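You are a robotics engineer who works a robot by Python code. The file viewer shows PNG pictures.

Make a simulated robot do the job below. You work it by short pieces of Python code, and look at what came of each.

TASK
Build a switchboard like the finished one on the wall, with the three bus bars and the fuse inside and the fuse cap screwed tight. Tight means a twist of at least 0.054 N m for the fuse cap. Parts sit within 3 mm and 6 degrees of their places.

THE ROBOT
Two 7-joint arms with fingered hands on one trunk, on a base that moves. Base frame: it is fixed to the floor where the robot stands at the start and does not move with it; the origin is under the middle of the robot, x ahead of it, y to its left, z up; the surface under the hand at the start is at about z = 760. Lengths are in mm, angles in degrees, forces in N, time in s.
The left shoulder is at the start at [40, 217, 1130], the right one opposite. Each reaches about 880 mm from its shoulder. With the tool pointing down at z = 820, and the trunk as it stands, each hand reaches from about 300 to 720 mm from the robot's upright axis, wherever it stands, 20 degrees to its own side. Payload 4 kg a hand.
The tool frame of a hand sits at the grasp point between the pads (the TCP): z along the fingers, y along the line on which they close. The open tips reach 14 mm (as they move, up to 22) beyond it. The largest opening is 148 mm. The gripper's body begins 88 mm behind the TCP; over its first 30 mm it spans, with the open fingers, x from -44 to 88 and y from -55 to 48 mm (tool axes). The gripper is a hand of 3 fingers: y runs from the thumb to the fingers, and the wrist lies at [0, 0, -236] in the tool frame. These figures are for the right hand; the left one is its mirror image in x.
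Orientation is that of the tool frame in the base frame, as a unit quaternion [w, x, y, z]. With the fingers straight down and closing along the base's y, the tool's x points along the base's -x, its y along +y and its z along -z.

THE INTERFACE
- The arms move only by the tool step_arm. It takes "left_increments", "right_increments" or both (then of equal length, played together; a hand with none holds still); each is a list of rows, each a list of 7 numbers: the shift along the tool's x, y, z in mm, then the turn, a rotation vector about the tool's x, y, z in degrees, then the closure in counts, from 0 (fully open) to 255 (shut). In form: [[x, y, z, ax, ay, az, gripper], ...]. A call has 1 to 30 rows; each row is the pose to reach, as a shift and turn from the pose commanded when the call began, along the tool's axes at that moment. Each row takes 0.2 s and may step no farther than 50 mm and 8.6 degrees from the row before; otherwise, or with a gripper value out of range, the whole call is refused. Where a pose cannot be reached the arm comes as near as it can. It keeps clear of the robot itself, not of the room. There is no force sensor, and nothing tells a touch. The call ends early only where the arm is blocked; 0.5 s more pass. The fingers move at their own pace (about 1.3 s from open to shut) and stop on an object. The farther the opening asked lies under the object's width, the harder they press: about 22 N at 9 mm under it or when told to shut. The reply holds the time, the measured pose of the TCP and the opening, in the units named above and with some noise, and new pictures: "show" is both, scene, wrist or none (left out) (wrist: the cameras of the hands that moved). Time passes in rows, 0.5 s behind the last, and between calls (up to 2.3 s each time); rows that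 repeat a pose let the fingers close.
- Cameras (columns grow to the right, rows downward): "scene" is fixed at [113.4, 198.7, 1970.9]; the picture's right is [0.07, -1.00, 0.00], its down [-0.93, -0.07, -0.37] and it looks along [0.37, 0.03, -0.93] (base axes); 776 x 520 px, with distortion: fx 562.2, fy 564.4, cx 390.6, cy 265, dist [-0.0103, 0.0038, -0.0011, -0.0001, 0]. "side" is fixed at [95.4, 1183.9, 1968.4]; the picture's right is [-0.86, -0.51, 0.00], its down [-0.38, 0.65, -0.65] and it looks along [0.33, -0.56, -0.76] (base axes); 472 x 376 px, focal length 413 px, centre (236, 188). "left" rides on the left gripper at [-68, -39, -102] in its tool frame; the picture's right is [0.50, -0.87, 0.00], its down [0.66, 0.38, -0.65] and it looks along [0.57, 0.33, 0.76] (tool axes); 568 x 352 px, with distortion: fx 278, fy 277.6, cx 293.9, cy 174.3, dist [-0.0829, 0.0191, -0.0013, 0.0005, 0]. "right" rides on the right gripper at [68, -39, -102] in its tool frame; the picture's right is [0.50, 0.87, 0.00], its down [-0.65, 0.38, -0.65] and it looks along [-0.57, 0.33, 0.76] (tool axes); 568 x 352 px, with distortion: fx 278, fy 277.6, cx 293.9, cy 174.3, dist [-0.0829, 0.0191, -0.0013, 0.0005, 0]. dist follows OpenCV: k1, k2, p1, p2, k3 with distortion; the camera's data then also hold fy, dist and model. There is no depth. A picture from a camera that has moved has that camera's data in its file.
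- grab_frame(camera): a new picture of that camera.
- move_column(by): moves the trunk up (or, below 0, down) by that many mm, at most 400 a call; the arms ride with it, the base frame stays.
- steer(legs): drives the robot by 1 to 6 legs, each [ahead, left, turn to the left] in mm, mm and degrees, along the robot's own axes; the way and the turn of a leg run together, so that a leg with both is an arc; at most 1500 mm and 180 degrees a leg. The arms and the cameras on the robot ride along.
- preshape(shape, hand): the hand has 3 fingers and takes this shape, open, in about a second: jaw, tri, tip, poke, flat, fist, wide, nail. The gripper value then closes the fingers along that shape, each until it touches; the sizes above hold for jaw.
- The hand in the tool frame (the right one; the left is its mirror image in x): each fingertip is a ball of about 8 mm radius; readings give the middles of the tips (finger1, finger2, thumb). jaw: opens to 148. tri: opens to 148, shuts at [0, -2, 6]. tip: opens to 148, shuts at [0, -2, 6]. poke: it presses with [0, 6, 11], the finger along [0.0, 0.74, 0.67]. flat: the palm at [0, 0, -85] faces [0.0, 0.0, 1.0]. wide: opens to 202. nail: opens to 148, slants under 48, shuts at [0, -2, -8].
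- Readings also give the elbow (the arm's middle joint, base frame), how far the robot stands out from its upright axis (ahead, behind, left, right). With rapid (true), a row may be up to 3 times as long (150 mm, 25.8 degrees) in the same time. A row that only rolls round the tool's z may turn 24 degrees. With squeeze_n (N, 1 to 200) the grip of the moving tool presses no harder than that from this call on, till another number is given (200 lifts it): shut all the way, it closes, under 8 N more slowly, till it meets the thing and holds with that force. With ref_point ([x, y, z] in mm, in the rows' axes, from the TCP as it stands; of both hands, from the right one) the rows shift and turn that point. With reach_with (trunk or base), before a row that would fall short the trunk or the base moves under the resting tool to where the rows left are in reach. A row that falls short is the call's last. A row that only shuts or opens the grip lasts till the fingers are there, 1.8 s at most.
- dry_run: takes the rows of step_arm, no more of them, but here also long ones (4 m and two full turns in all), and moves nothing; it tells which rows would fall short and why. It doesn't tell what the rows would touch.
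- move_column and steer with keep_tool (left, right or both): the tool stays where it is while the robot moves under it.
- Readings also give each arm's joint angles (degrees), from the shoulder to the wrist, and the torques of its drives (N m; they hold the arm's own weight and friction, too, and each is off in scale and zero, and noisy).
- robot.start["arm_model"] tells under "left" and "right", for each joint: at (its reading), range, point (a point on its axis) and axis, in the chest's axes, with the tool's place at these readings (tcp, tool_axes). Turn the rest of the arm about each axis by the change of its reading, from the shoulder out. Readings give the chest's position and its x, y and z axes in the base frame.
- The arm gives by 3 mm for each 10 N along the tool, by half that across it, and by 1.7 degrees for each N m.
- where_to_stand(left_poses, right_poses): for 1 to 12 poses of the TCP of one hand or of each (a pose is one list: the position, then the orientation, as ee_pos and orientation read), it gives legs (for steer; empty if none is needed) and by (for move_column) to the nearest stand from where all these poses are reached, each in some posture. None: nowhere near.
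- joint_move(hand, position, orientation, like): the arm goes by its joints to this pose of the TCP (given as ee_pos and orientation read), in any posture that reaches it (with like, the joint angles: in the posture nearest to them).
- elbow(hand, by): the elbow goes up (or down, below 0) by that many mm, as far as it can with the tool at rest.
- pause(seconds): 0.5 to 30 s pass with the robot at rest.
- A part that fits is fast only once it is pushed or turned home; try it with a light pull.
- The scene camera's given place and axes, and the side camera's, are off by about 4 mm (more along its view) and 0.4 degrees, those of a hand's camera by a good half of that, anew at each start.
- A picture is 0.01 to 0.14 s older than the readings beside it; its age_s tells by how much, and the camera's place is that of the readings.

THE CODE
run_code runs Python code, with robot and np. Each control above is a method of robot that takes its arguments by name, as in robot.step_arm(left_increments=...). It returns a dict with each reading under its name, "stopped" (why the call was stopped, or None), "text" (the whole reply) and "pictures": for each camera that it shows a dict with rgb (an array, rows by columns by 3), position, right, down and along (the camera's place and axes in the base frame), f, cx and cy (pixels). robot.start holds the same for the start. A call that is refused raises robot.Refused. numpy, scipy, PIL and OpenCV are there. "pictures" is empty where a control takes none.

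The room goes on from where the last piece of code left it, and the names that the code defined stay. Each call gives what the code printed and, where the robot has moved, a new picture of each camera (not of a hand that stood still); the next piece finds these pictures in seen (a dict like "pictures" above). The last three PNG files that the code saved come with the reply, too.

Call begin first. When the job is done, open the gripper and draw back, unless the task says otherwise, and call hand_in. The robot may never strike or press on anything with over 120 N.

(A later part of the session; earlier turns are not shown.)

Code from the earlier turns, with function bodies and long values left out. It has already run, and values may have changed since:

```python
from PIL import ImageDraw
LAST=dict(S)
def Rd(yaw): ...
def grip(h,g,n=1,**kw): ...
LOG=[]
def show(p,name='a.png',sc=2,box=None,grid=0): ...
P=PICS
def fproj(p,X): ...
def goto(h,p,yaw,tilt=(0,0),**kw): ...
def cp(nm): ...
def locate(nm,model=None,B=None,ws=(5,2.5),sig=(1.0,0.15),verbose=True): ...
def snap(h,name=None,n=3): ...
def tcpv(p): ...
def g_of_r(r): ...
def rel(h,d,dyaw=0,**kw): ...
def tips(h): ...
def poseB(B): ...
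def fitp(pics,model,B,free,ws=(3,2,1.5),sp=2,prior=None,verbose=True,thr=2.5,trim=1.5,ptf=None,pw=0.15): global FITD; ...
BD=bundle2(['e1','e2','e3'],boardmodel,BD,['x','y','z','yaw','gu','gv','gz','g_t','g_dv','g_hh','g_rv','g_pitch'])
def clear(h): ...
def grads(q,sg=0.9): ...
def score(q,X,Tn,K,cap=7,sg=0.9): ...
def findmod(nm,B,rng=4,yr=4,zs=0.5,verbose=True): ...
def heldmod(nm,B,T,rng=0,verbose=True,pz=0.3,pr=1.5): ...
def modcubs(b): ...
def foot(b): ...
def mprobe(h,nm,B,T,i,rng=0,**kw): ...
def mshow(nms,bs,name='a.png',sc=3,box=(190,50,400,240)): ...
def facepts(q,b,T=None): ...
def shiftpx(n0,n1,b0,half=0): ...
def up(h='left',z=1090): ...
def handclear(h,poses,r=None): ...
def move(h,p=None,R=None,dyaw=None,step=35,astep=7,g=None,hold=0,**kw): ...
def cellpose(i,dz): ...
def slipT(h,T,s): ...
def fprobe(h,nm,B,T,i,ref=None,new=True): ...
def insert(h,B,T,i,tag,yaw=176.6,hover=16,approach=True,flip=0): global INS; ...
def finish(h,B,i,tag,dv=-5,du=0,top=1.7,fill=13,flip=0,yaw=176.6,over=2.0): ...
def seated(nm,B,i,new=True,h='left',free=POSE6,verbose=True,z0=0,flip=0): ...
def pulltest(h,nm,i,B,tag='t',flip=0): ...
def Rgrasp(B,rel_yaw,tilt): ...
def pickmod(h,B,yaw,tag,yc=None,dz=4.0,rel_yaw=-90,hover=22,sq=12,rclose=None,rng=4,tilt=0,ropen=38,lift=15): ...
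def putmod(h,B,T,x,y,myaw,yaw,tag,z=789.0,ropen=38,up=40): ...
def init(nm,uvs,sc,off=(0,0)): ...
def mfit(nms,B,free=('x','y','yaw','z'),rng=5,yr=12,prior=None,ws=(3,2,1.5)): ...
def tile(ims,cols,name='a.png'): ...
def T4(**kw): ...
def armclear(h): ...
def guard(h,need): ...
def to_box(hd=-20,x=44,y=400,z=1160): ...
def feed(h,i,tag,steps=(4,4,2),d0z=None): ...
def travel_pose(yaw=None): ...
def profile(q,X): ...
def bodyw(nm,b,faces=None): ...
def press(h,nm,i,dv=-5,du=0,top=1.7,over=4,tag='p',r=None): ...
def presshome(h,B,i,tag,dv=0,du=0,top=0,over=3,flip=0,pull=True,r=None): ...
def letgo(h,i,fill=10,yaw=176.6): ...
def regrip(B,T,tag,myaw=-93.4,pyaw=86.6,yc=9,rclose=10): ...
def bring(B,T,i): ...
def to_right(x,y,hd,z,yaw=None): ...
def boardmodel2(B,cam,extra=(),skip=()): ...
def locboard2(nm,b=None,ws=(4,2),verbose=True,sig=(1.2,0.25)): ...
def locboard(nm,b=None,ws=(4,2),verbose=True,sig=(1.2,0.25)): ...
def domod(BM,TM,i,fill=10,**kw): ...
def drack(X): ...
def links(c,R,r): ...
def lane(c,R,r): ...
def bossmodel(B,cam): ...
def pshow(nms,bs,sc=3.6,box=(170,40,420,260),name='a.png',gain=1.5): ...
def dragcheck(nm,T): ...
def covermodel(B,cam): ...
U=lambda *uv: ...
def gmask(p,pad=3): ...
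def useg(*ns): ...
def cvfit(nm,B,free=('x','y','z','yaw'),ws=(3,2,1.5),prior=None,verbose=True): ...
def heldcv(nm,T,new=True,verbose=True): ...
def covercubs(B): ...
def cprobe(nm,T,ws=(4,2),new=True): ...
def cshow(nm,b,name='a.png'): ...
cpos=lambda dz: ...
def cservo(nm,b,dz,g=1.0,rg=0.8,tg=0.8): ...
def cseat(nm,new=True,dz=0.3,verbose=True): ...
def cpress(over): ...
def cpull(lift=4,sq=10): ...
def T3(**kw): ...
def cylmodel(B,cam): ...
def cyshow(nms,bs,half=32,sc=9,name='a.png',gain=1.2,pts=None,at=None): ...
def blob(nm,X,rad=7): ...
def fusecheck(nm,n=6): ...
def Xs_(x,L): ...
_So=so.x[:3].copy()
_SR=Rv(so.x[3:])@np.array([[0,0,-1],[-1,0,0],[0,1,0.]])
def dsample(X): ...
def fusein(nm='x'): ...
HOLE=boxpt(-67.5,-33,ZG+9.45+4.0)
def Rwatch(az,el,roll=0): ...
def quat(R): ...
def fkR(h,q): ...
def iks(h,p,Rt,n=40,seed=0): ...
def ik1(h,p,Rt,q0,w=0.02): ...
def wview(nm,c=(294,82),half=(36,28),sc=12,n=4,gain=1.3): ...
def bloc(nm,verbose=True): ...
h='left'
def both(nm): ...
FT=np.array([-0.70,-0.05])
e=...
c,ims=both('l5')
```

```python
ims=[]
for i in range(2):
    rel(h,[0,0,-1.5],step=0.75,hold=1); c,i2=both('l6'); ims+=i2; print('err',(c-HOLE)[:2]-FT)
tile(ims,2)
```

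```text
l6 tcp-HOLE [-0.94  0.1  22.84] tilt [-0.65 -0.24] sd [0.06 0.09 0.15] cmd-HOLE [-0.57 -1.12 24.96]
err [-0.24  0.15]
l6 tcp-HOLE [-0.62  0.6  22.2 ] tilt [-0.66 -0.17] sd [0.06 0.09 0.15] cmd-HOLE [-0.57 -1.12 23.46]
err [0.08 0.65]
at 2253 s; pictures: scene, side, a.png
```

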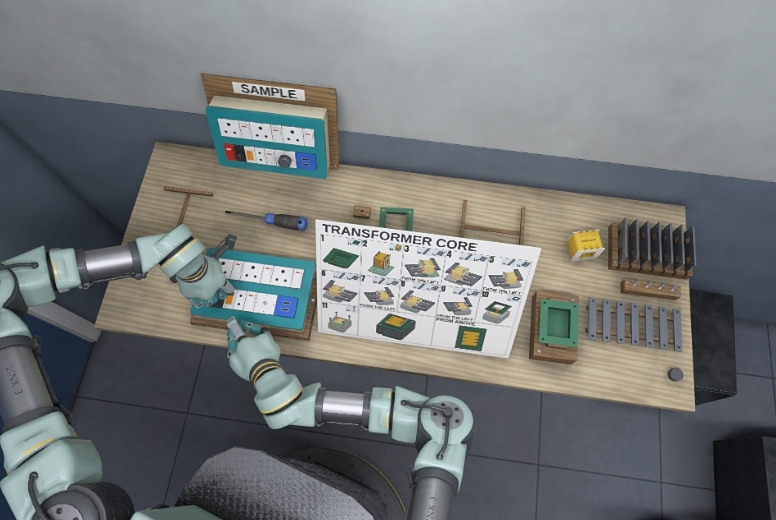

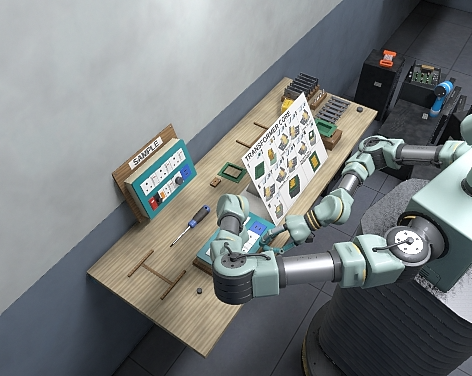

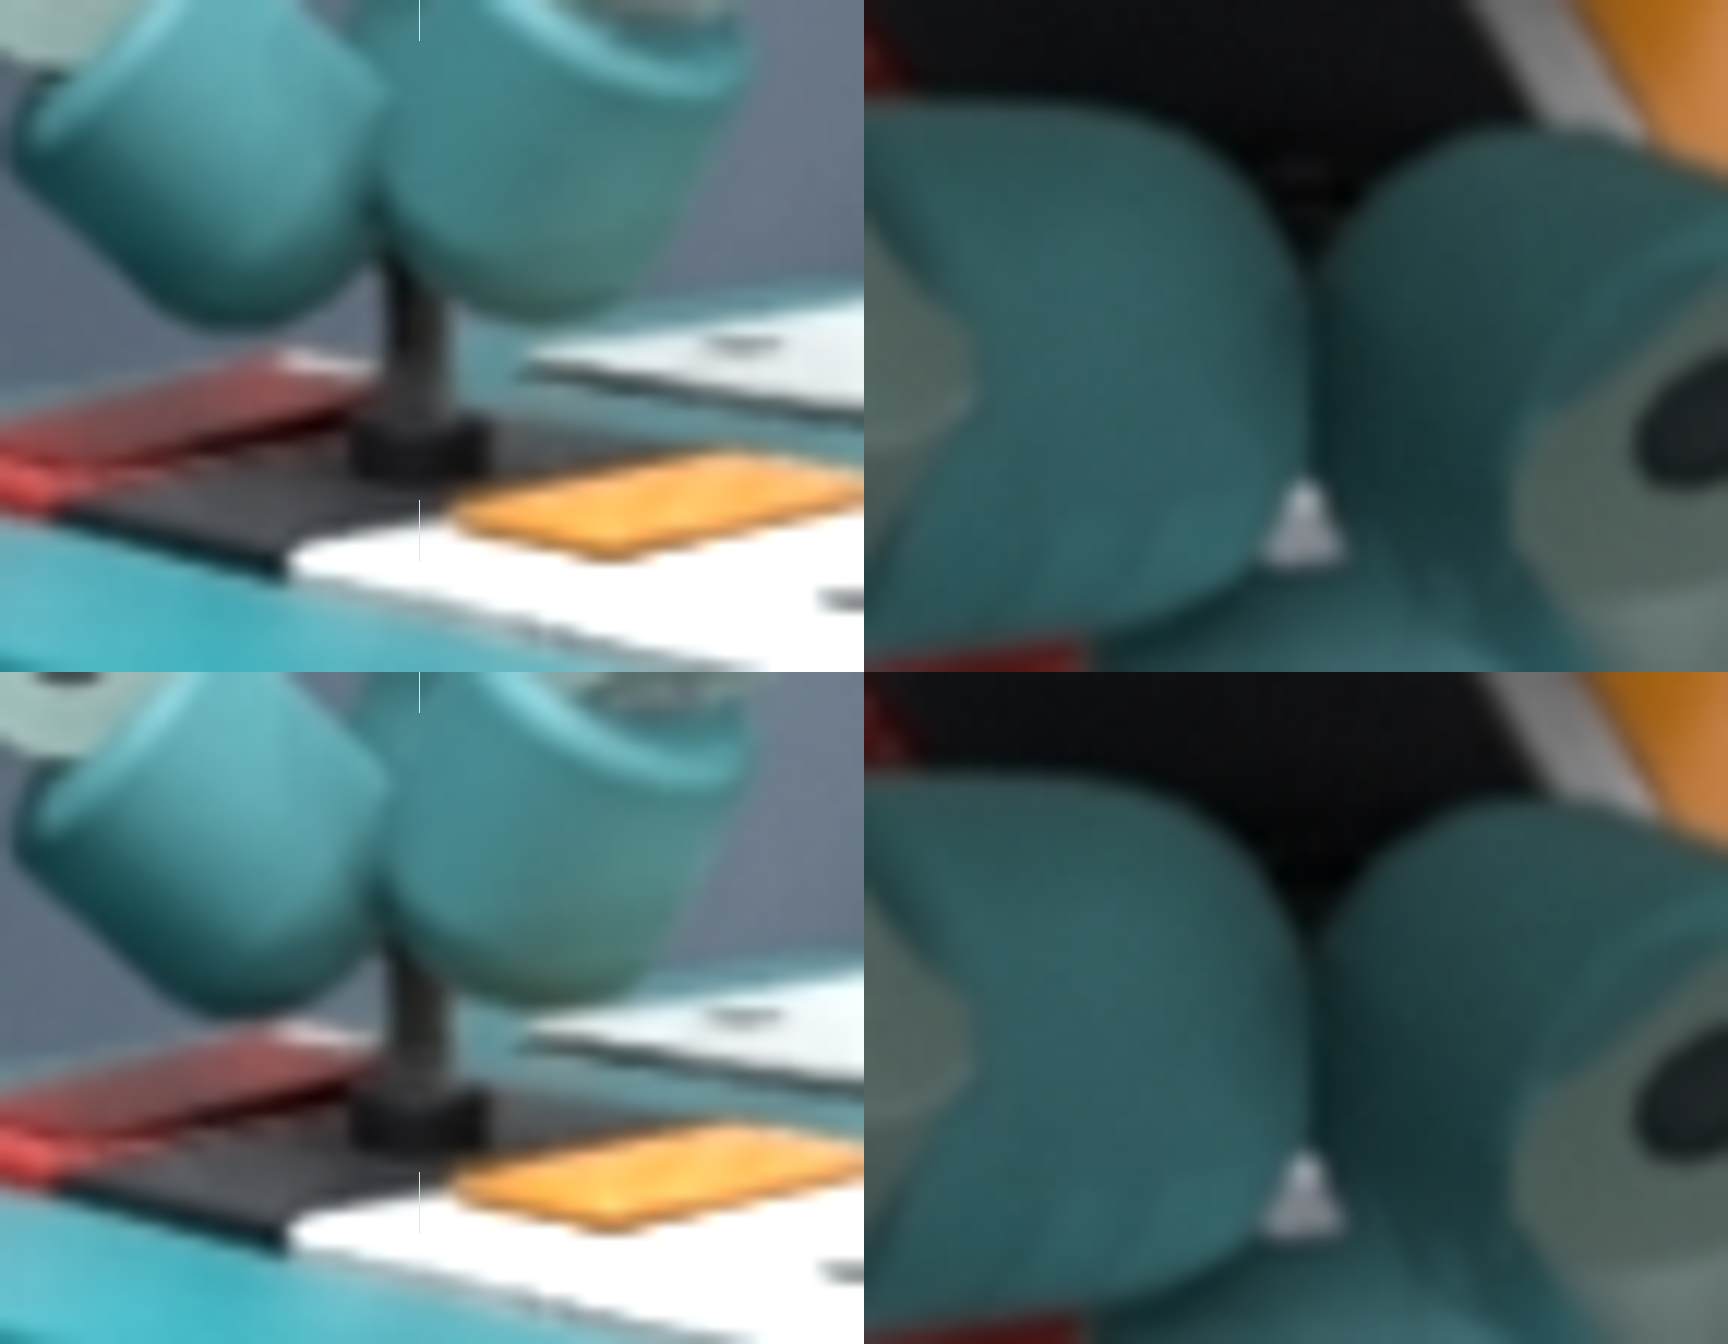

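```python
ims=[]
for i in range(2):
    e=(c-HOLE)[:2]-FT
    rel(h,[-0.4*e[0],-0.4*e[1],-2.5],step=0.85,hold=1); c,i2=both('l6'); ims+=i2; print('err',(c-HOLE)[:2]-FT)
tile(ims,2); tips(h)
```

```text
l6 tcp-HOLE [-0.91 -0.68 19.83] tilt [-0.57 -0.15] sd [0.05 0.09 0.13] cmd-HOLE [-0.6  -1.38 20.96]
err [-0.21 -0.63]
l6 tcp-HOLE [-0.87  0.31 16.54] tilt [-0.65 -0.08] sd [0.05 0.09 0.13] cmd-HOLE [-0.52 -1.13 18.46]
err [-0.17  0.36]
  w 2.6 tips [[-7.1, 4.0, 5.3], [6.8, 4.4, 4.9], [-0.4, -8.2, 5.7]] r [8.15 8.1  8.21] tcp-cmd [-1.15  0.65 -1.39]
at 2256 s; pictures: scene, left, side, a.png
```

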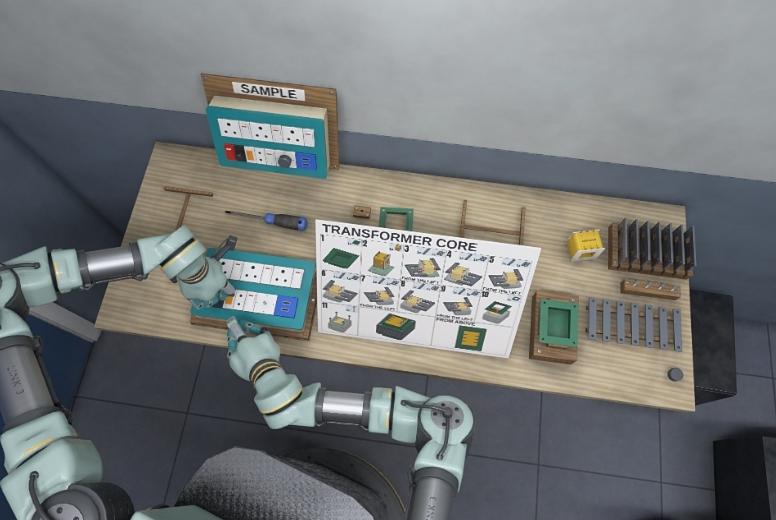

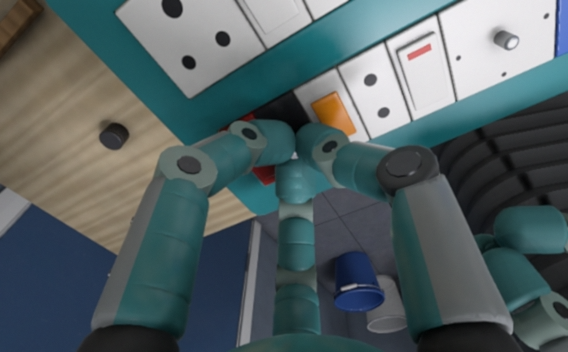

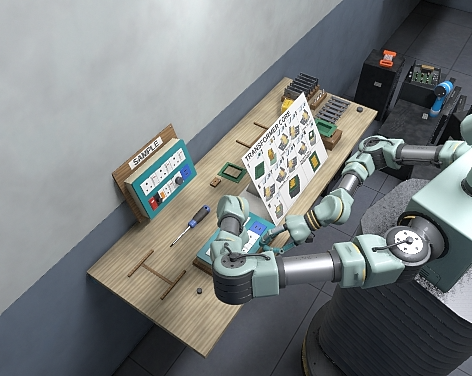

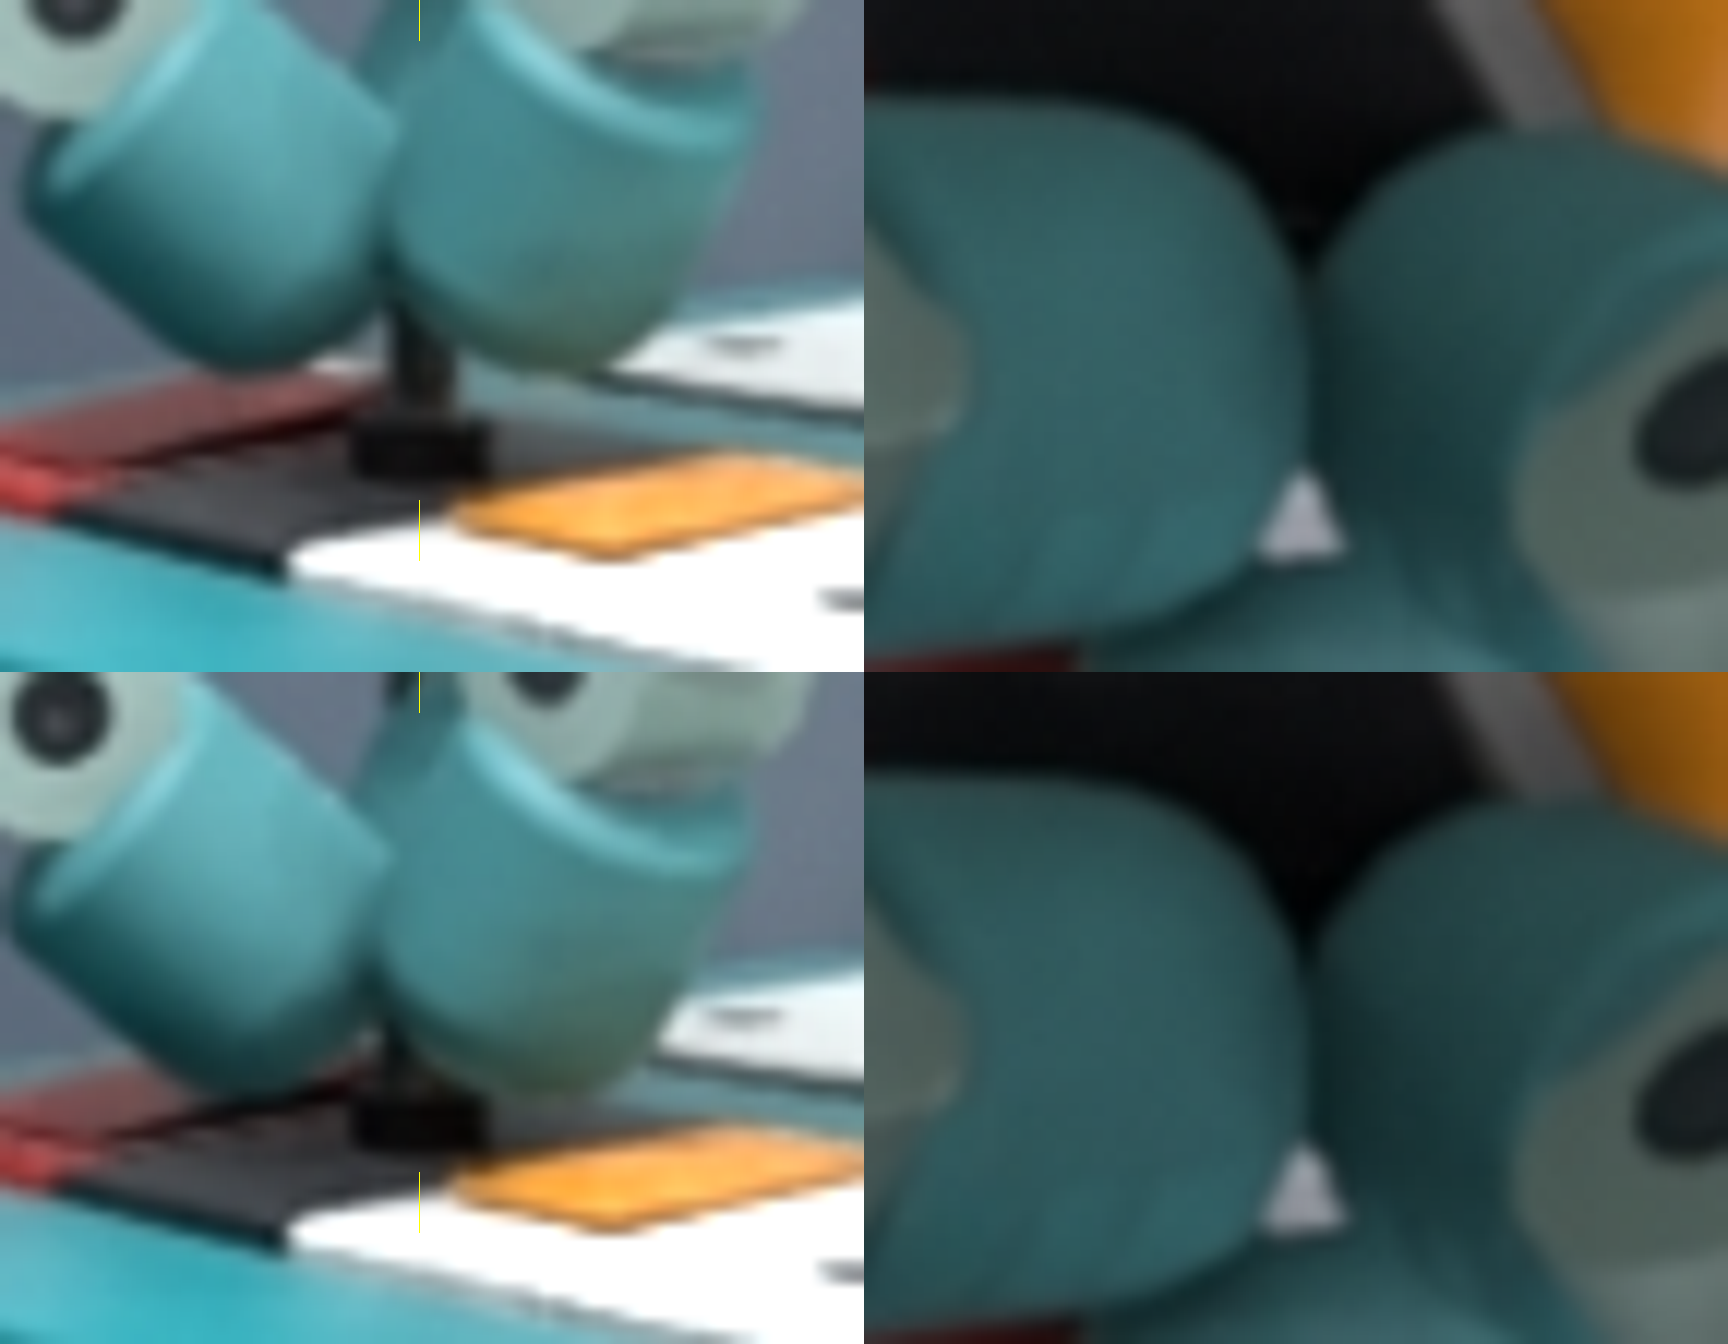

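```python
grip(h,g_of_r(13),n=2); tips(h); ims=[wview('w7')]
rel(h,[0,0,25],step=5); ims.append(wview('w8'))
rel(h,[0,0,20]); snap(h,'l8'); bloc('l8'); uv=np.round(fproj(cp('l8'),HOLE[None])[0]); ims.append(show(P['l8'],None,12,(uv[0]-36,uv[1]-28,uv[0]+36,uv[1]+28)))
tile(ims,2)
```

```text
w 9.6 tips [[-11.3, 6.5, 5.8], [11.1, 5.9, 5.8], [-0.2, -12.6, 6.1]] r [13.04 12.57 12.6 ] tcp-cmd [-1.15  0.65 -1.39]
l8 tcp-HOLE [-1.14 -0.03 63.31] tilt [-0.41 -0.49] sd [0.21 0.2  0.23] cmd-HOLE [-0.52 -1.13 63.46]
at 2261 s; pictures: scene, left, side, a.png
```

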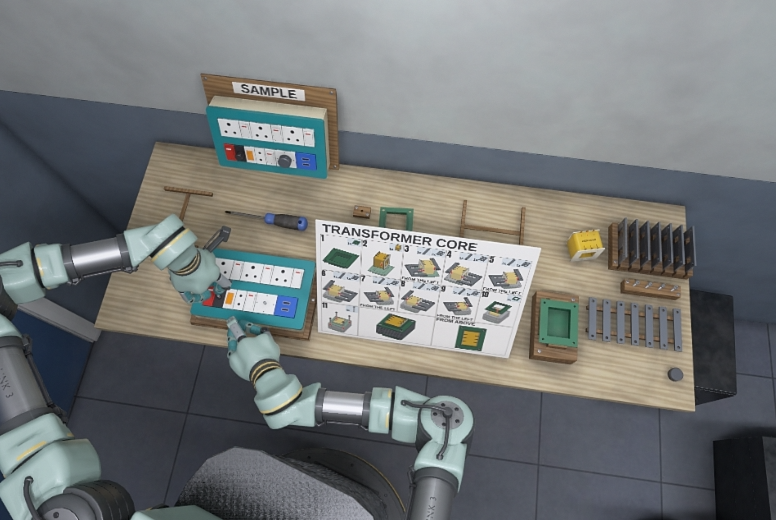

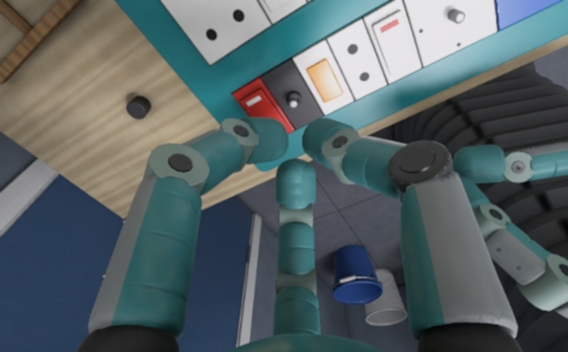

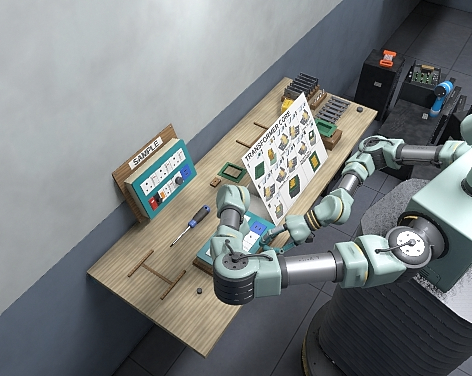

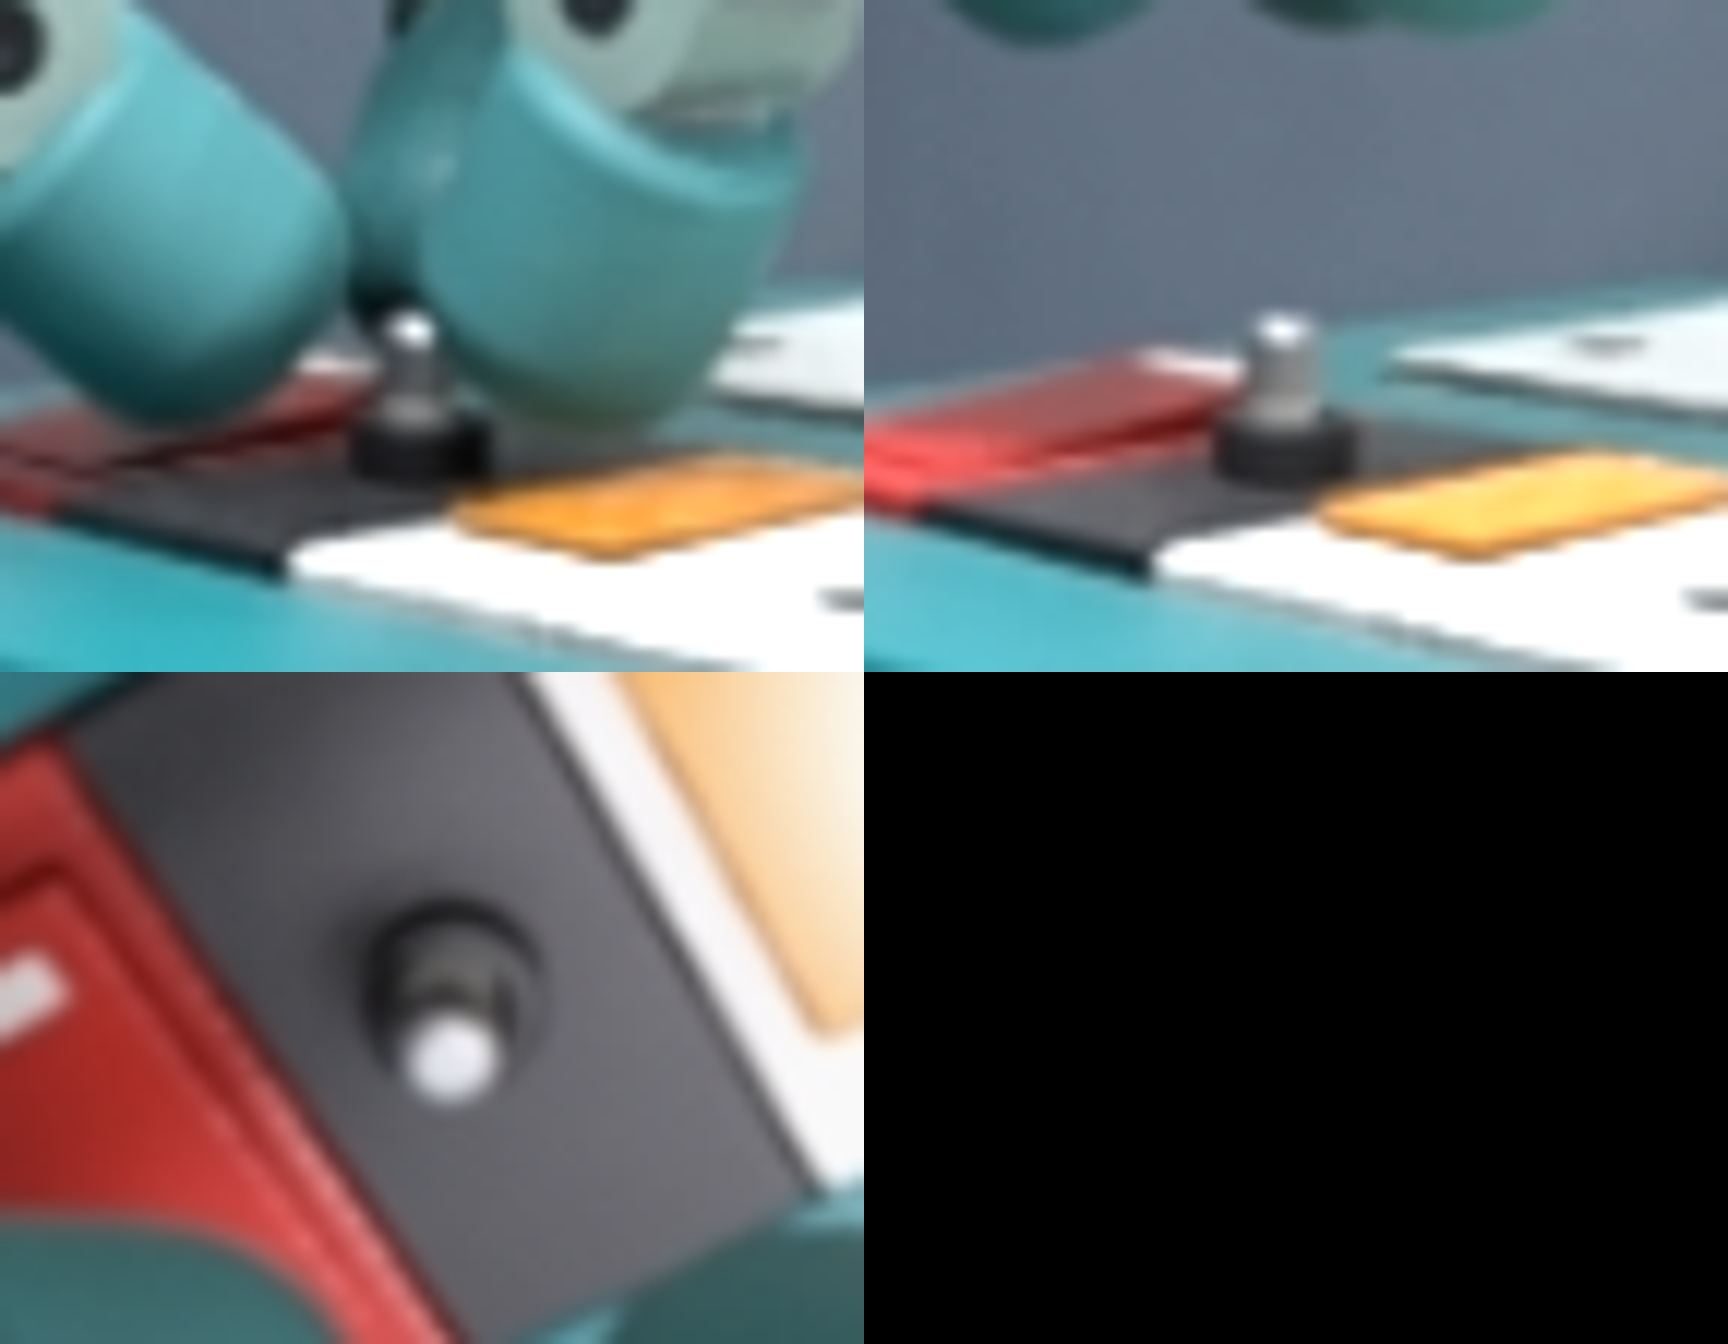

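```python
grip(h,250,n=2,squeeze_n=200); tips(h)
th=np.array(LAST['left_fingertips'][2]); off=Rd(-3.4)@np.array([th[0],th[1],0]); print(off)
goto(h,HOLE-off+[0,-0.6,28],-3.4,step=10,hold=1); c,i2=both('l9'); ims=[i2[0]]
for dz in (-4,-2,-2):
    rel(h,[0,0,dz],step=1,hold=1); c,i2=both('l9'); ims.append(i2[0]); tips(h)
rel(h,[0,0,25],step=6); ims.append(wview('w10')); tile(ims,3)
```

```text
w 3.2 tips [[-8.0, 5.1, 6.0], [7.8, 4.8, 5.7], [-0.4, -10.2, 5.6]] r [ 9.49  9.16 10.21] tcp-cmd [ 0.35  0.95 -0.69]
[ -0.21 -10.21   0.  ]
l9 tcp-HOLE [-0.1  10.74 26.45] tilt [-0.5  -0.45] sd [0.07 0.09 0.19] cmd-HOLE [ 0.21  9.61 28.  ]
l9 tcp-HOLE [-0.28 10.73 21.56] tilt [-0.86 -0.23] sd [0.06 0.09 0.16] cmd-HOLE [ 0.21  9.61 24.  ]
  w 3.1 tips [[-8.0, 5.1, 6.0], [7.8, 4.8, 5.7], [-0.4, -10.2, 5.6]] r [ 9.49  9.16 10.21] tcp-cmd [ 0.73 -0.59 -1.63]
l9 tcp-HOLE [ 0.15  9.77 20.96] tilt [-0.79 -0.33] sd [0.06 0.09 0.17] cmd-HOLE [ 0.21  9.61 22.  ]
  w 3.9 tips [[-8.0, 5.1, 6.0], [7.8, 4.8, 5.7], [0.3, -9.5, 5.0]] r [9.49 9.16 9.5 ] tcp-cmd [ 0.53 -1.99 -1.23]
l9 tcp-HOLE [ 0.35  9.94 20.71] tilt [-0.82 -0.37] sd [0.06 0.09 0.16] cmd-HOLE [ 0.21  9.61 20.  ]
  w 4.0 tips [[-8.0, 5.1, 6.0], [7.8, 4.8, 5.7], [0.0, -9.4, 5.5]] r [9.49 9.16 9.4 ] tcp-cmd [ 0.83 -1.89  0.67]
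at 2273 s; pictures: scene, left, side, a.png
```

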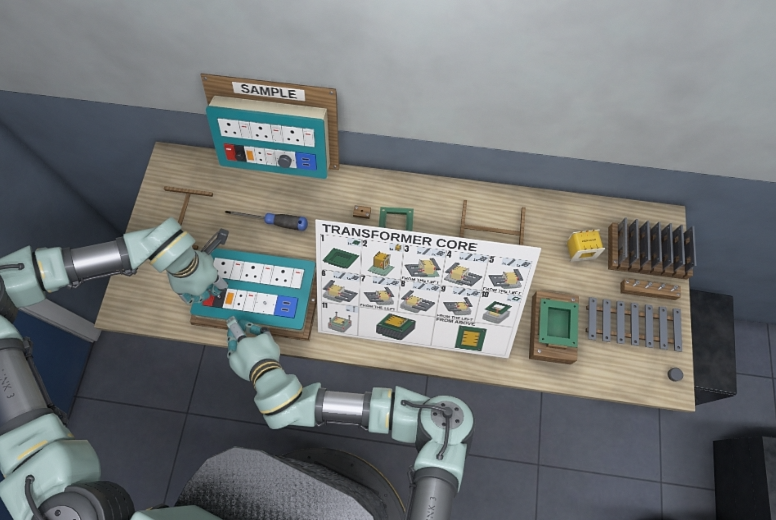

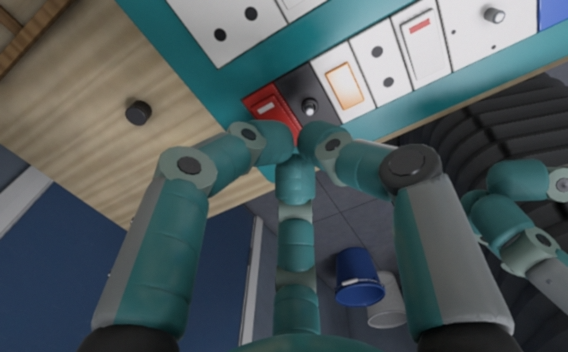

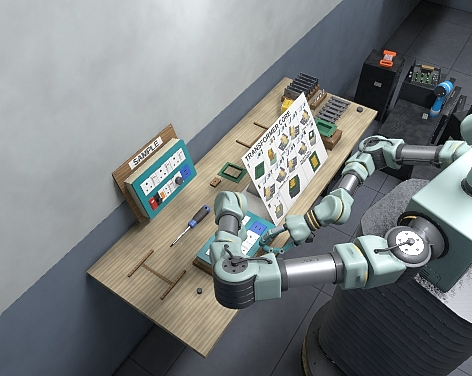

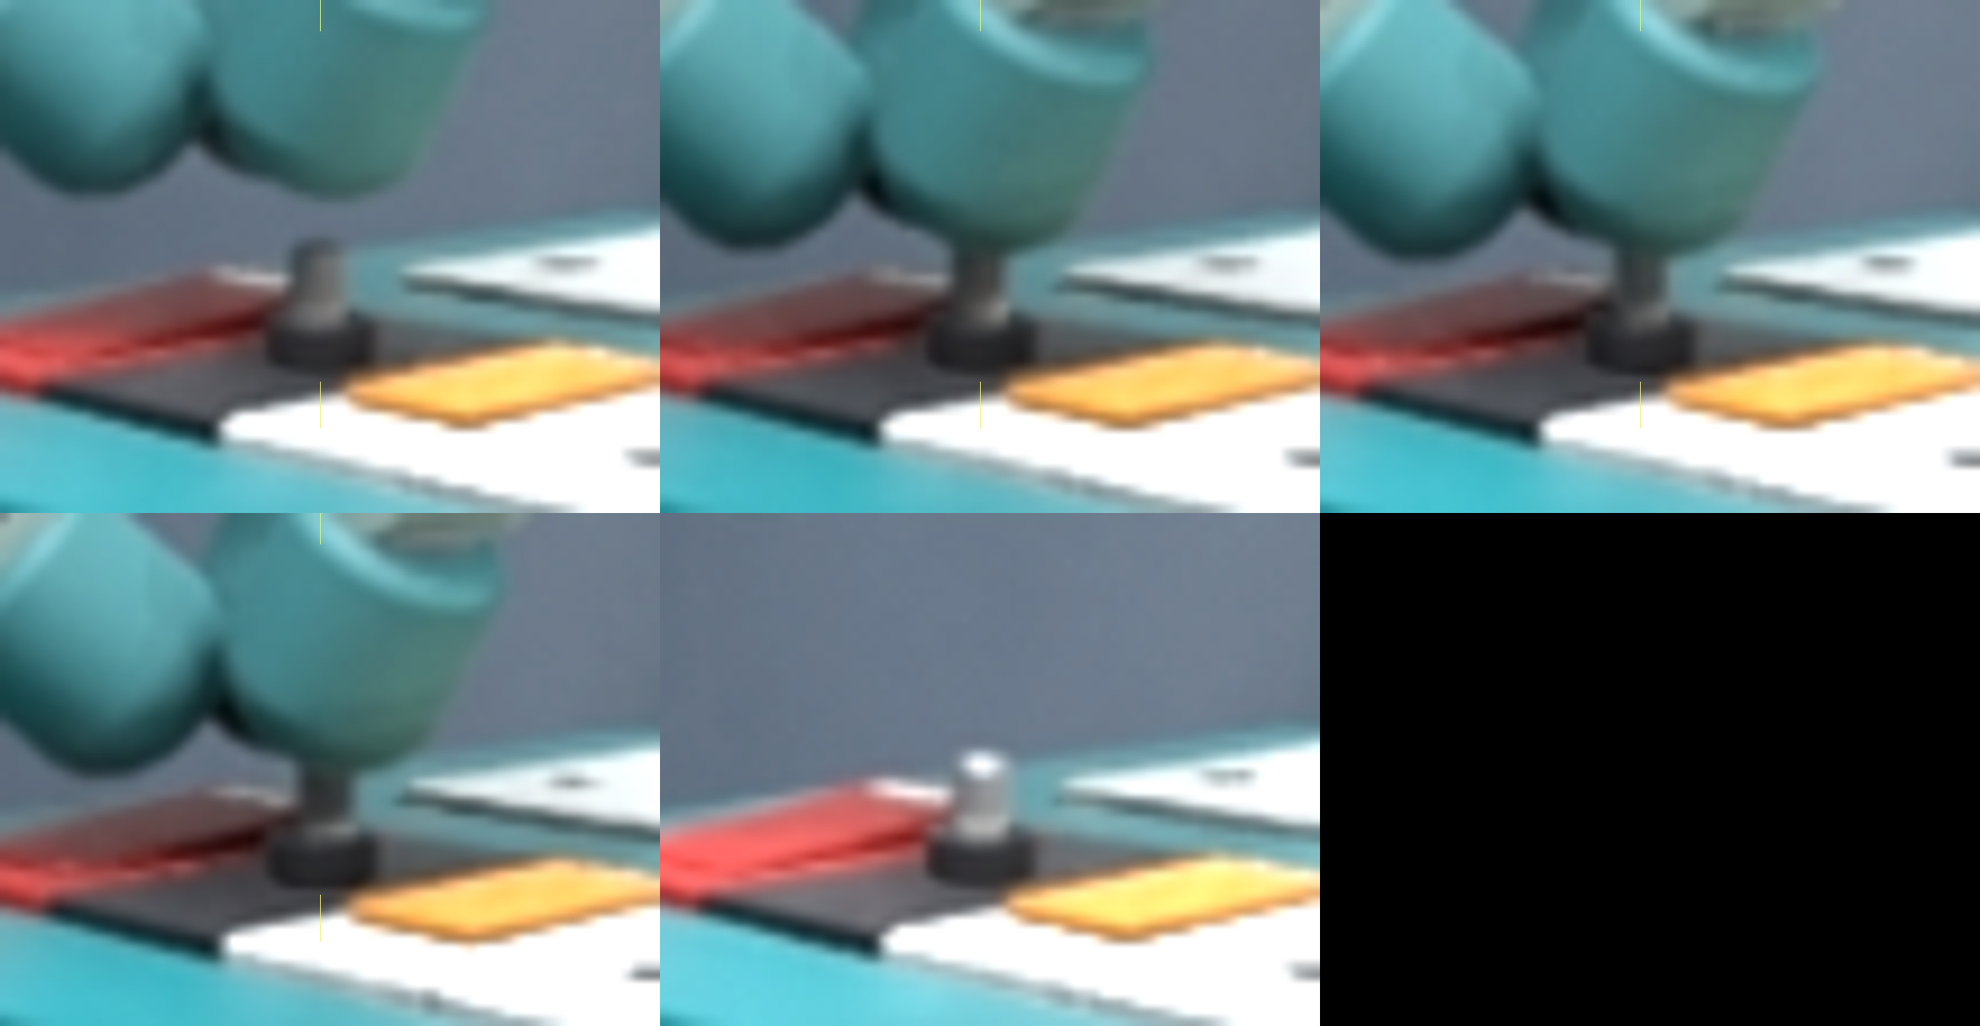

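```python
rel(h,[0,0,40]); grip(h,g_of_r(24),n=1)
CAPP=np.array([503,726,762.5])
goto(h,CAPP+[0,0,150],-3.4); 
for nm,yaw,z in (('c1',-3.4,55),('c2',86.6,55),('c3',176.6,55)):
    goto(h,CAPP+[0,0,z+40],yaw) if nm=='c1' else None
    goto(h,CAPP+[0,0,z],yaw); snap(h,nm); clear(h)
CP=dict(x=503,y=726,z=774.5,yaw=0,rx=0,ry=0,r=8,L=12,col='e',top='e',bottom=1)
cyshow(['c1','c2','c3'],[CP]*3,half=32,sc=10)
```

```text
clearance: card 293 (cam), wall 259 (cam), sample 151 (cam) q [89.3, 70.0, -114.3, 86.8, -110.5, 76.7, -78.4]
   clearance: card 302 (palm), wall 288 (cam), sample 196 (palm) q [85.9, 70.8, -108.6, 86.9, -112.8, 80.0, 9.9]
   clearance: card 300 (palm), wall 298 (palm), sample 195 (palm) q [82.0, 71.1, -103.4, 87.0, -115.1, 81.5, 99.7]
at 2286 s; pictures: scene, left, side, a.png
```

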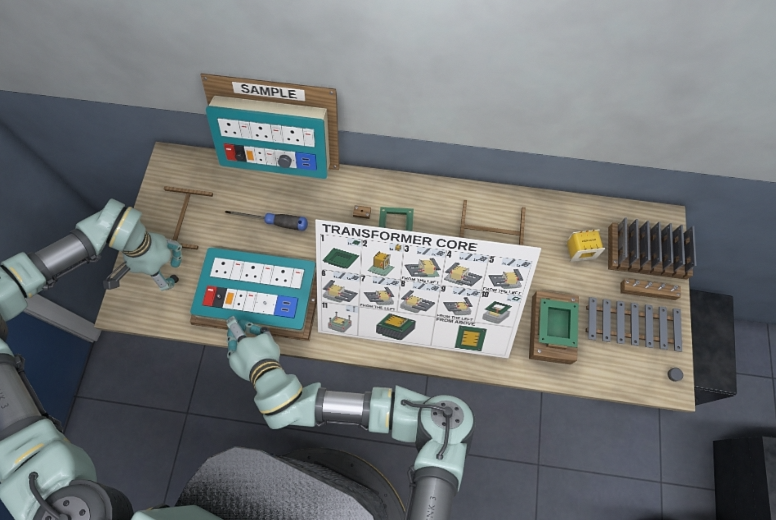

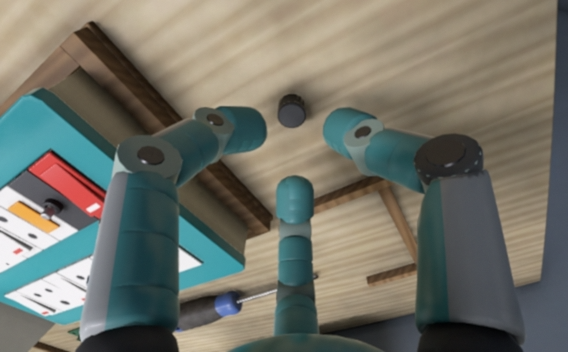

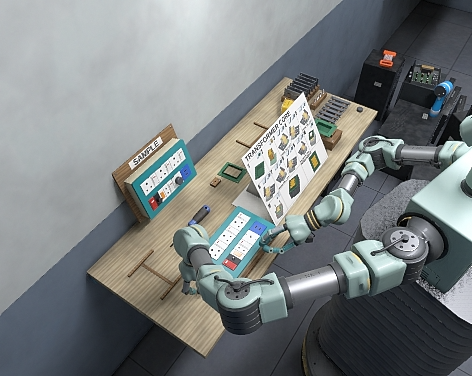

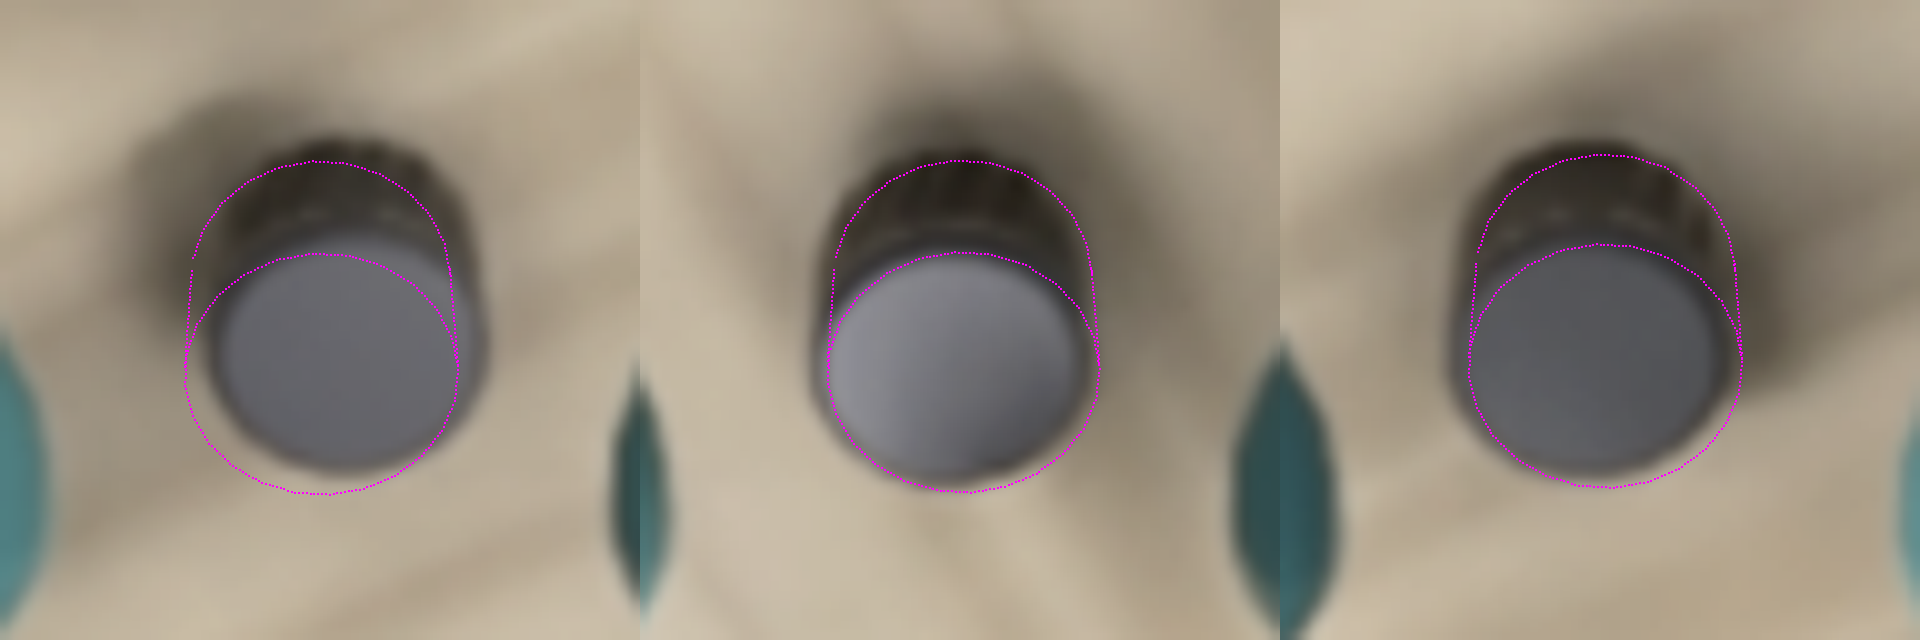

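```python
CP=dict(x=502.8,y=725.2,z=773.5,yaw=0,rx=0,ry=0,r=8.3,L=12,col='e',top='e',bottom=1)
def capmodel(B,cam):
    s,k,c=cylmodel(B,cam); o,R=poseB(B); cl=(cam-o)@R
    k=list(k)
    for i,a in enumerate(s):
        al=(a-o)@R
        if abs(al[0,2])<1e-6 and abs(al[1,2])<1e-6 and al.mean(0)[:2]@cl[:2]>B['r']**2*0.9: k[i]=None
    return s,k,c
CP=fitp(['c1','c2','c3'],capmodel,CP,['x','y','z','r','L'],ws=(3,2),sp=1,trim=0.1)
a=cyshow(['c1','c2','c3'],[CP]*3,half=32,sc=10,name='a.png')
print([ (p.get('name'),p.get('base')) for p in LOG if p.get('name') and str(p.get('name')).startswith('s')][:30])
```

```text
fit n [89, 86, 89] med [0.29, 1.27, 0.19] x=502.54(0.04) y=724.77(0.04) z=772.65(0.14) r=8.30(0.05) L=12.45(0.27)
[('sc2', None), ('sd2', None), ('sd3', None), ('s0', [60.3, 559.8, -41.9]), ('s1', [60.3, 559.8, -41.9]), ('s2', [60.3, 559.8, -41.9]), ('scene_w', None), ('side_w', None), ('s3', [60.3, 559.8, -41.9]), ('s4', [60.2, 559.8, -41.9]), ('s5', [60.3, 559.8, -41.9]), ('s6', [60.3, 559.8, -41.9]), ('s7', [60.3, 559.8, -41.9]), ('s8', [60.3, 559.8, -41.9]), ('s9', [60.3, 559.8, -41.9]), ('s10', [60.3, 559.8, -41.9]), ('s11', [60.3, 559.8, -41.9]), ('s12', [60.3, 559.8, -41.9]), ('s13', [60.3, 559.8, -41.9]), ('s14', [60.3, 559.8, -41.9]), ('s15', [60.3, 559.8, -41.9]), ('s16', [60.3, 559.8, -41.9]), ('s17', [60.3, 559.8, -41.9]), ('s18', [60.3, 559.8, -41.9]), ('sb0', [39.3, 332.0, -35.5]), ('sb1', [39.3, 332.0, -35.5]), ('sb2', [39.3, 332.0, -35.5]), ('sb3', [39.3, 332.0, -35.5]), ('sa0', [39.7, 201.8, -38.1]), ('sa0', [39.7, 201.8, -38.1])]
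at 2286 s; pictures: a.png
```

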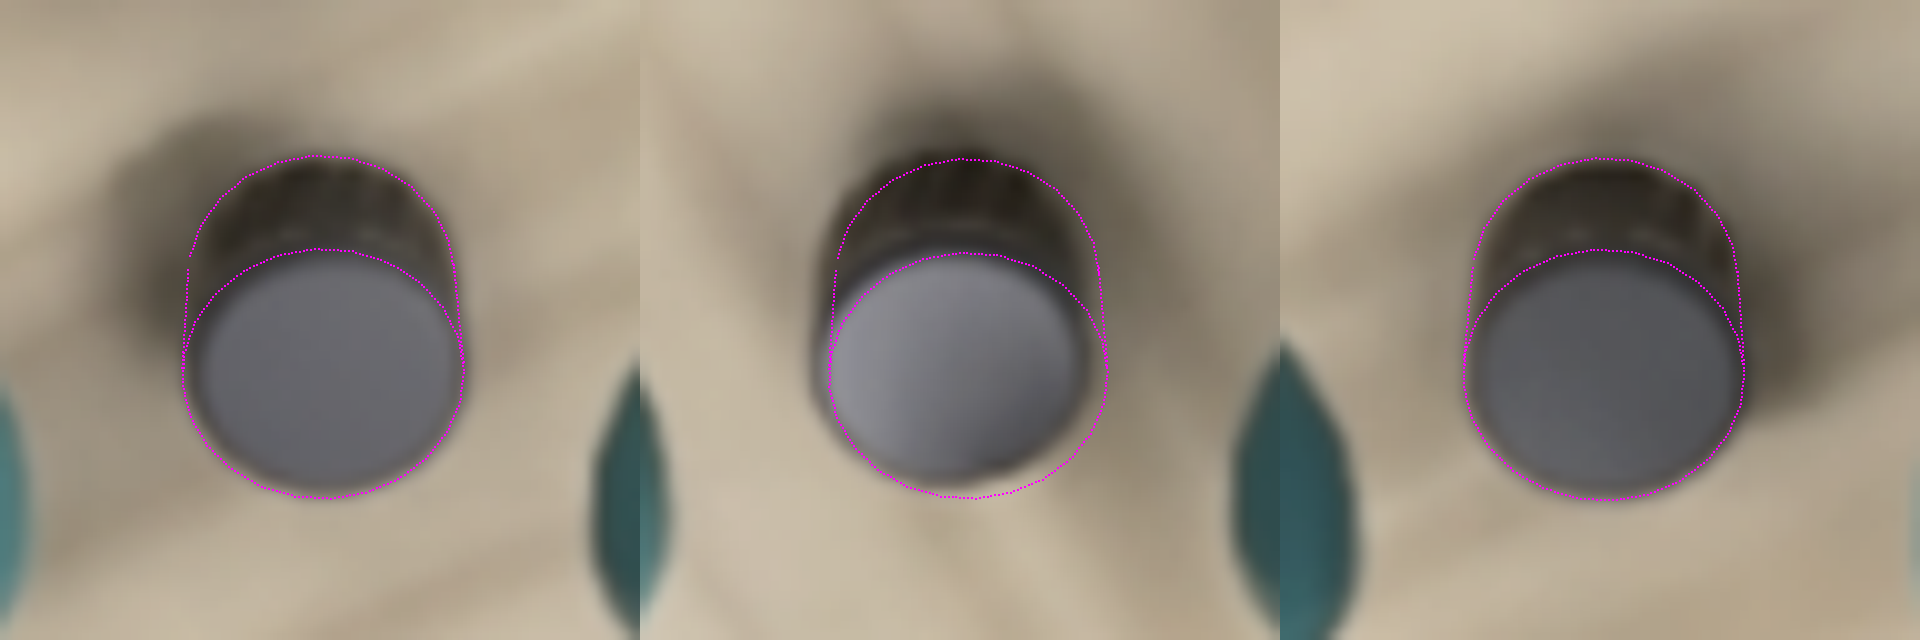

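```python
print(_So,_SR)
sc_=_So+_SR@np.array([-67.5,-33,8]); sk_=_So+_SR@np.array([33.75,-33,8])
c_=[]
for p in LOG:
    if p.get('hand')!='left': continue
    v=sc_-p['position']; d=np.linalg.norm(v)
    if v@p['along']<0.6*d: continue
    uv=fproj(p,sc_[None])[0]
    if 10<uv[0]<558 and 10<uv[1]<342 and d<420: c_.append((d,p.get('name'),uv,np.degrees(np.arccos(-v@_SR[:,2]/d)),p))
c_.sort(key=lambda a:a[0])
for a in c_[:14]: print(round(a[0]),a[1],a[2],round(a[3]))
tile([show(a[4],None,6,(a[2][0]-40,a[2][1]-40,a[2][0]+40,a[2][1]+40)) for a in c_[:12]],4)
```

```text
[756.76 511.08 946.29] [[-0.06  0.35 -0.93]
 [-1.   -0.02  0.06]
 [-0.    0.94  0.35]]
267 S1 [361.41 134.24] 18
287 h0 [ 86.14 317.49] 31
306 x [457.03 338.64] 6
308 x [418.4 341.6] 8
318 x [363.56 300.88] 5
366 c9 [398.29 284.  ] 9
397 C0 [340.73 320.37] 8
at 2286 s; pictures: a.png
```

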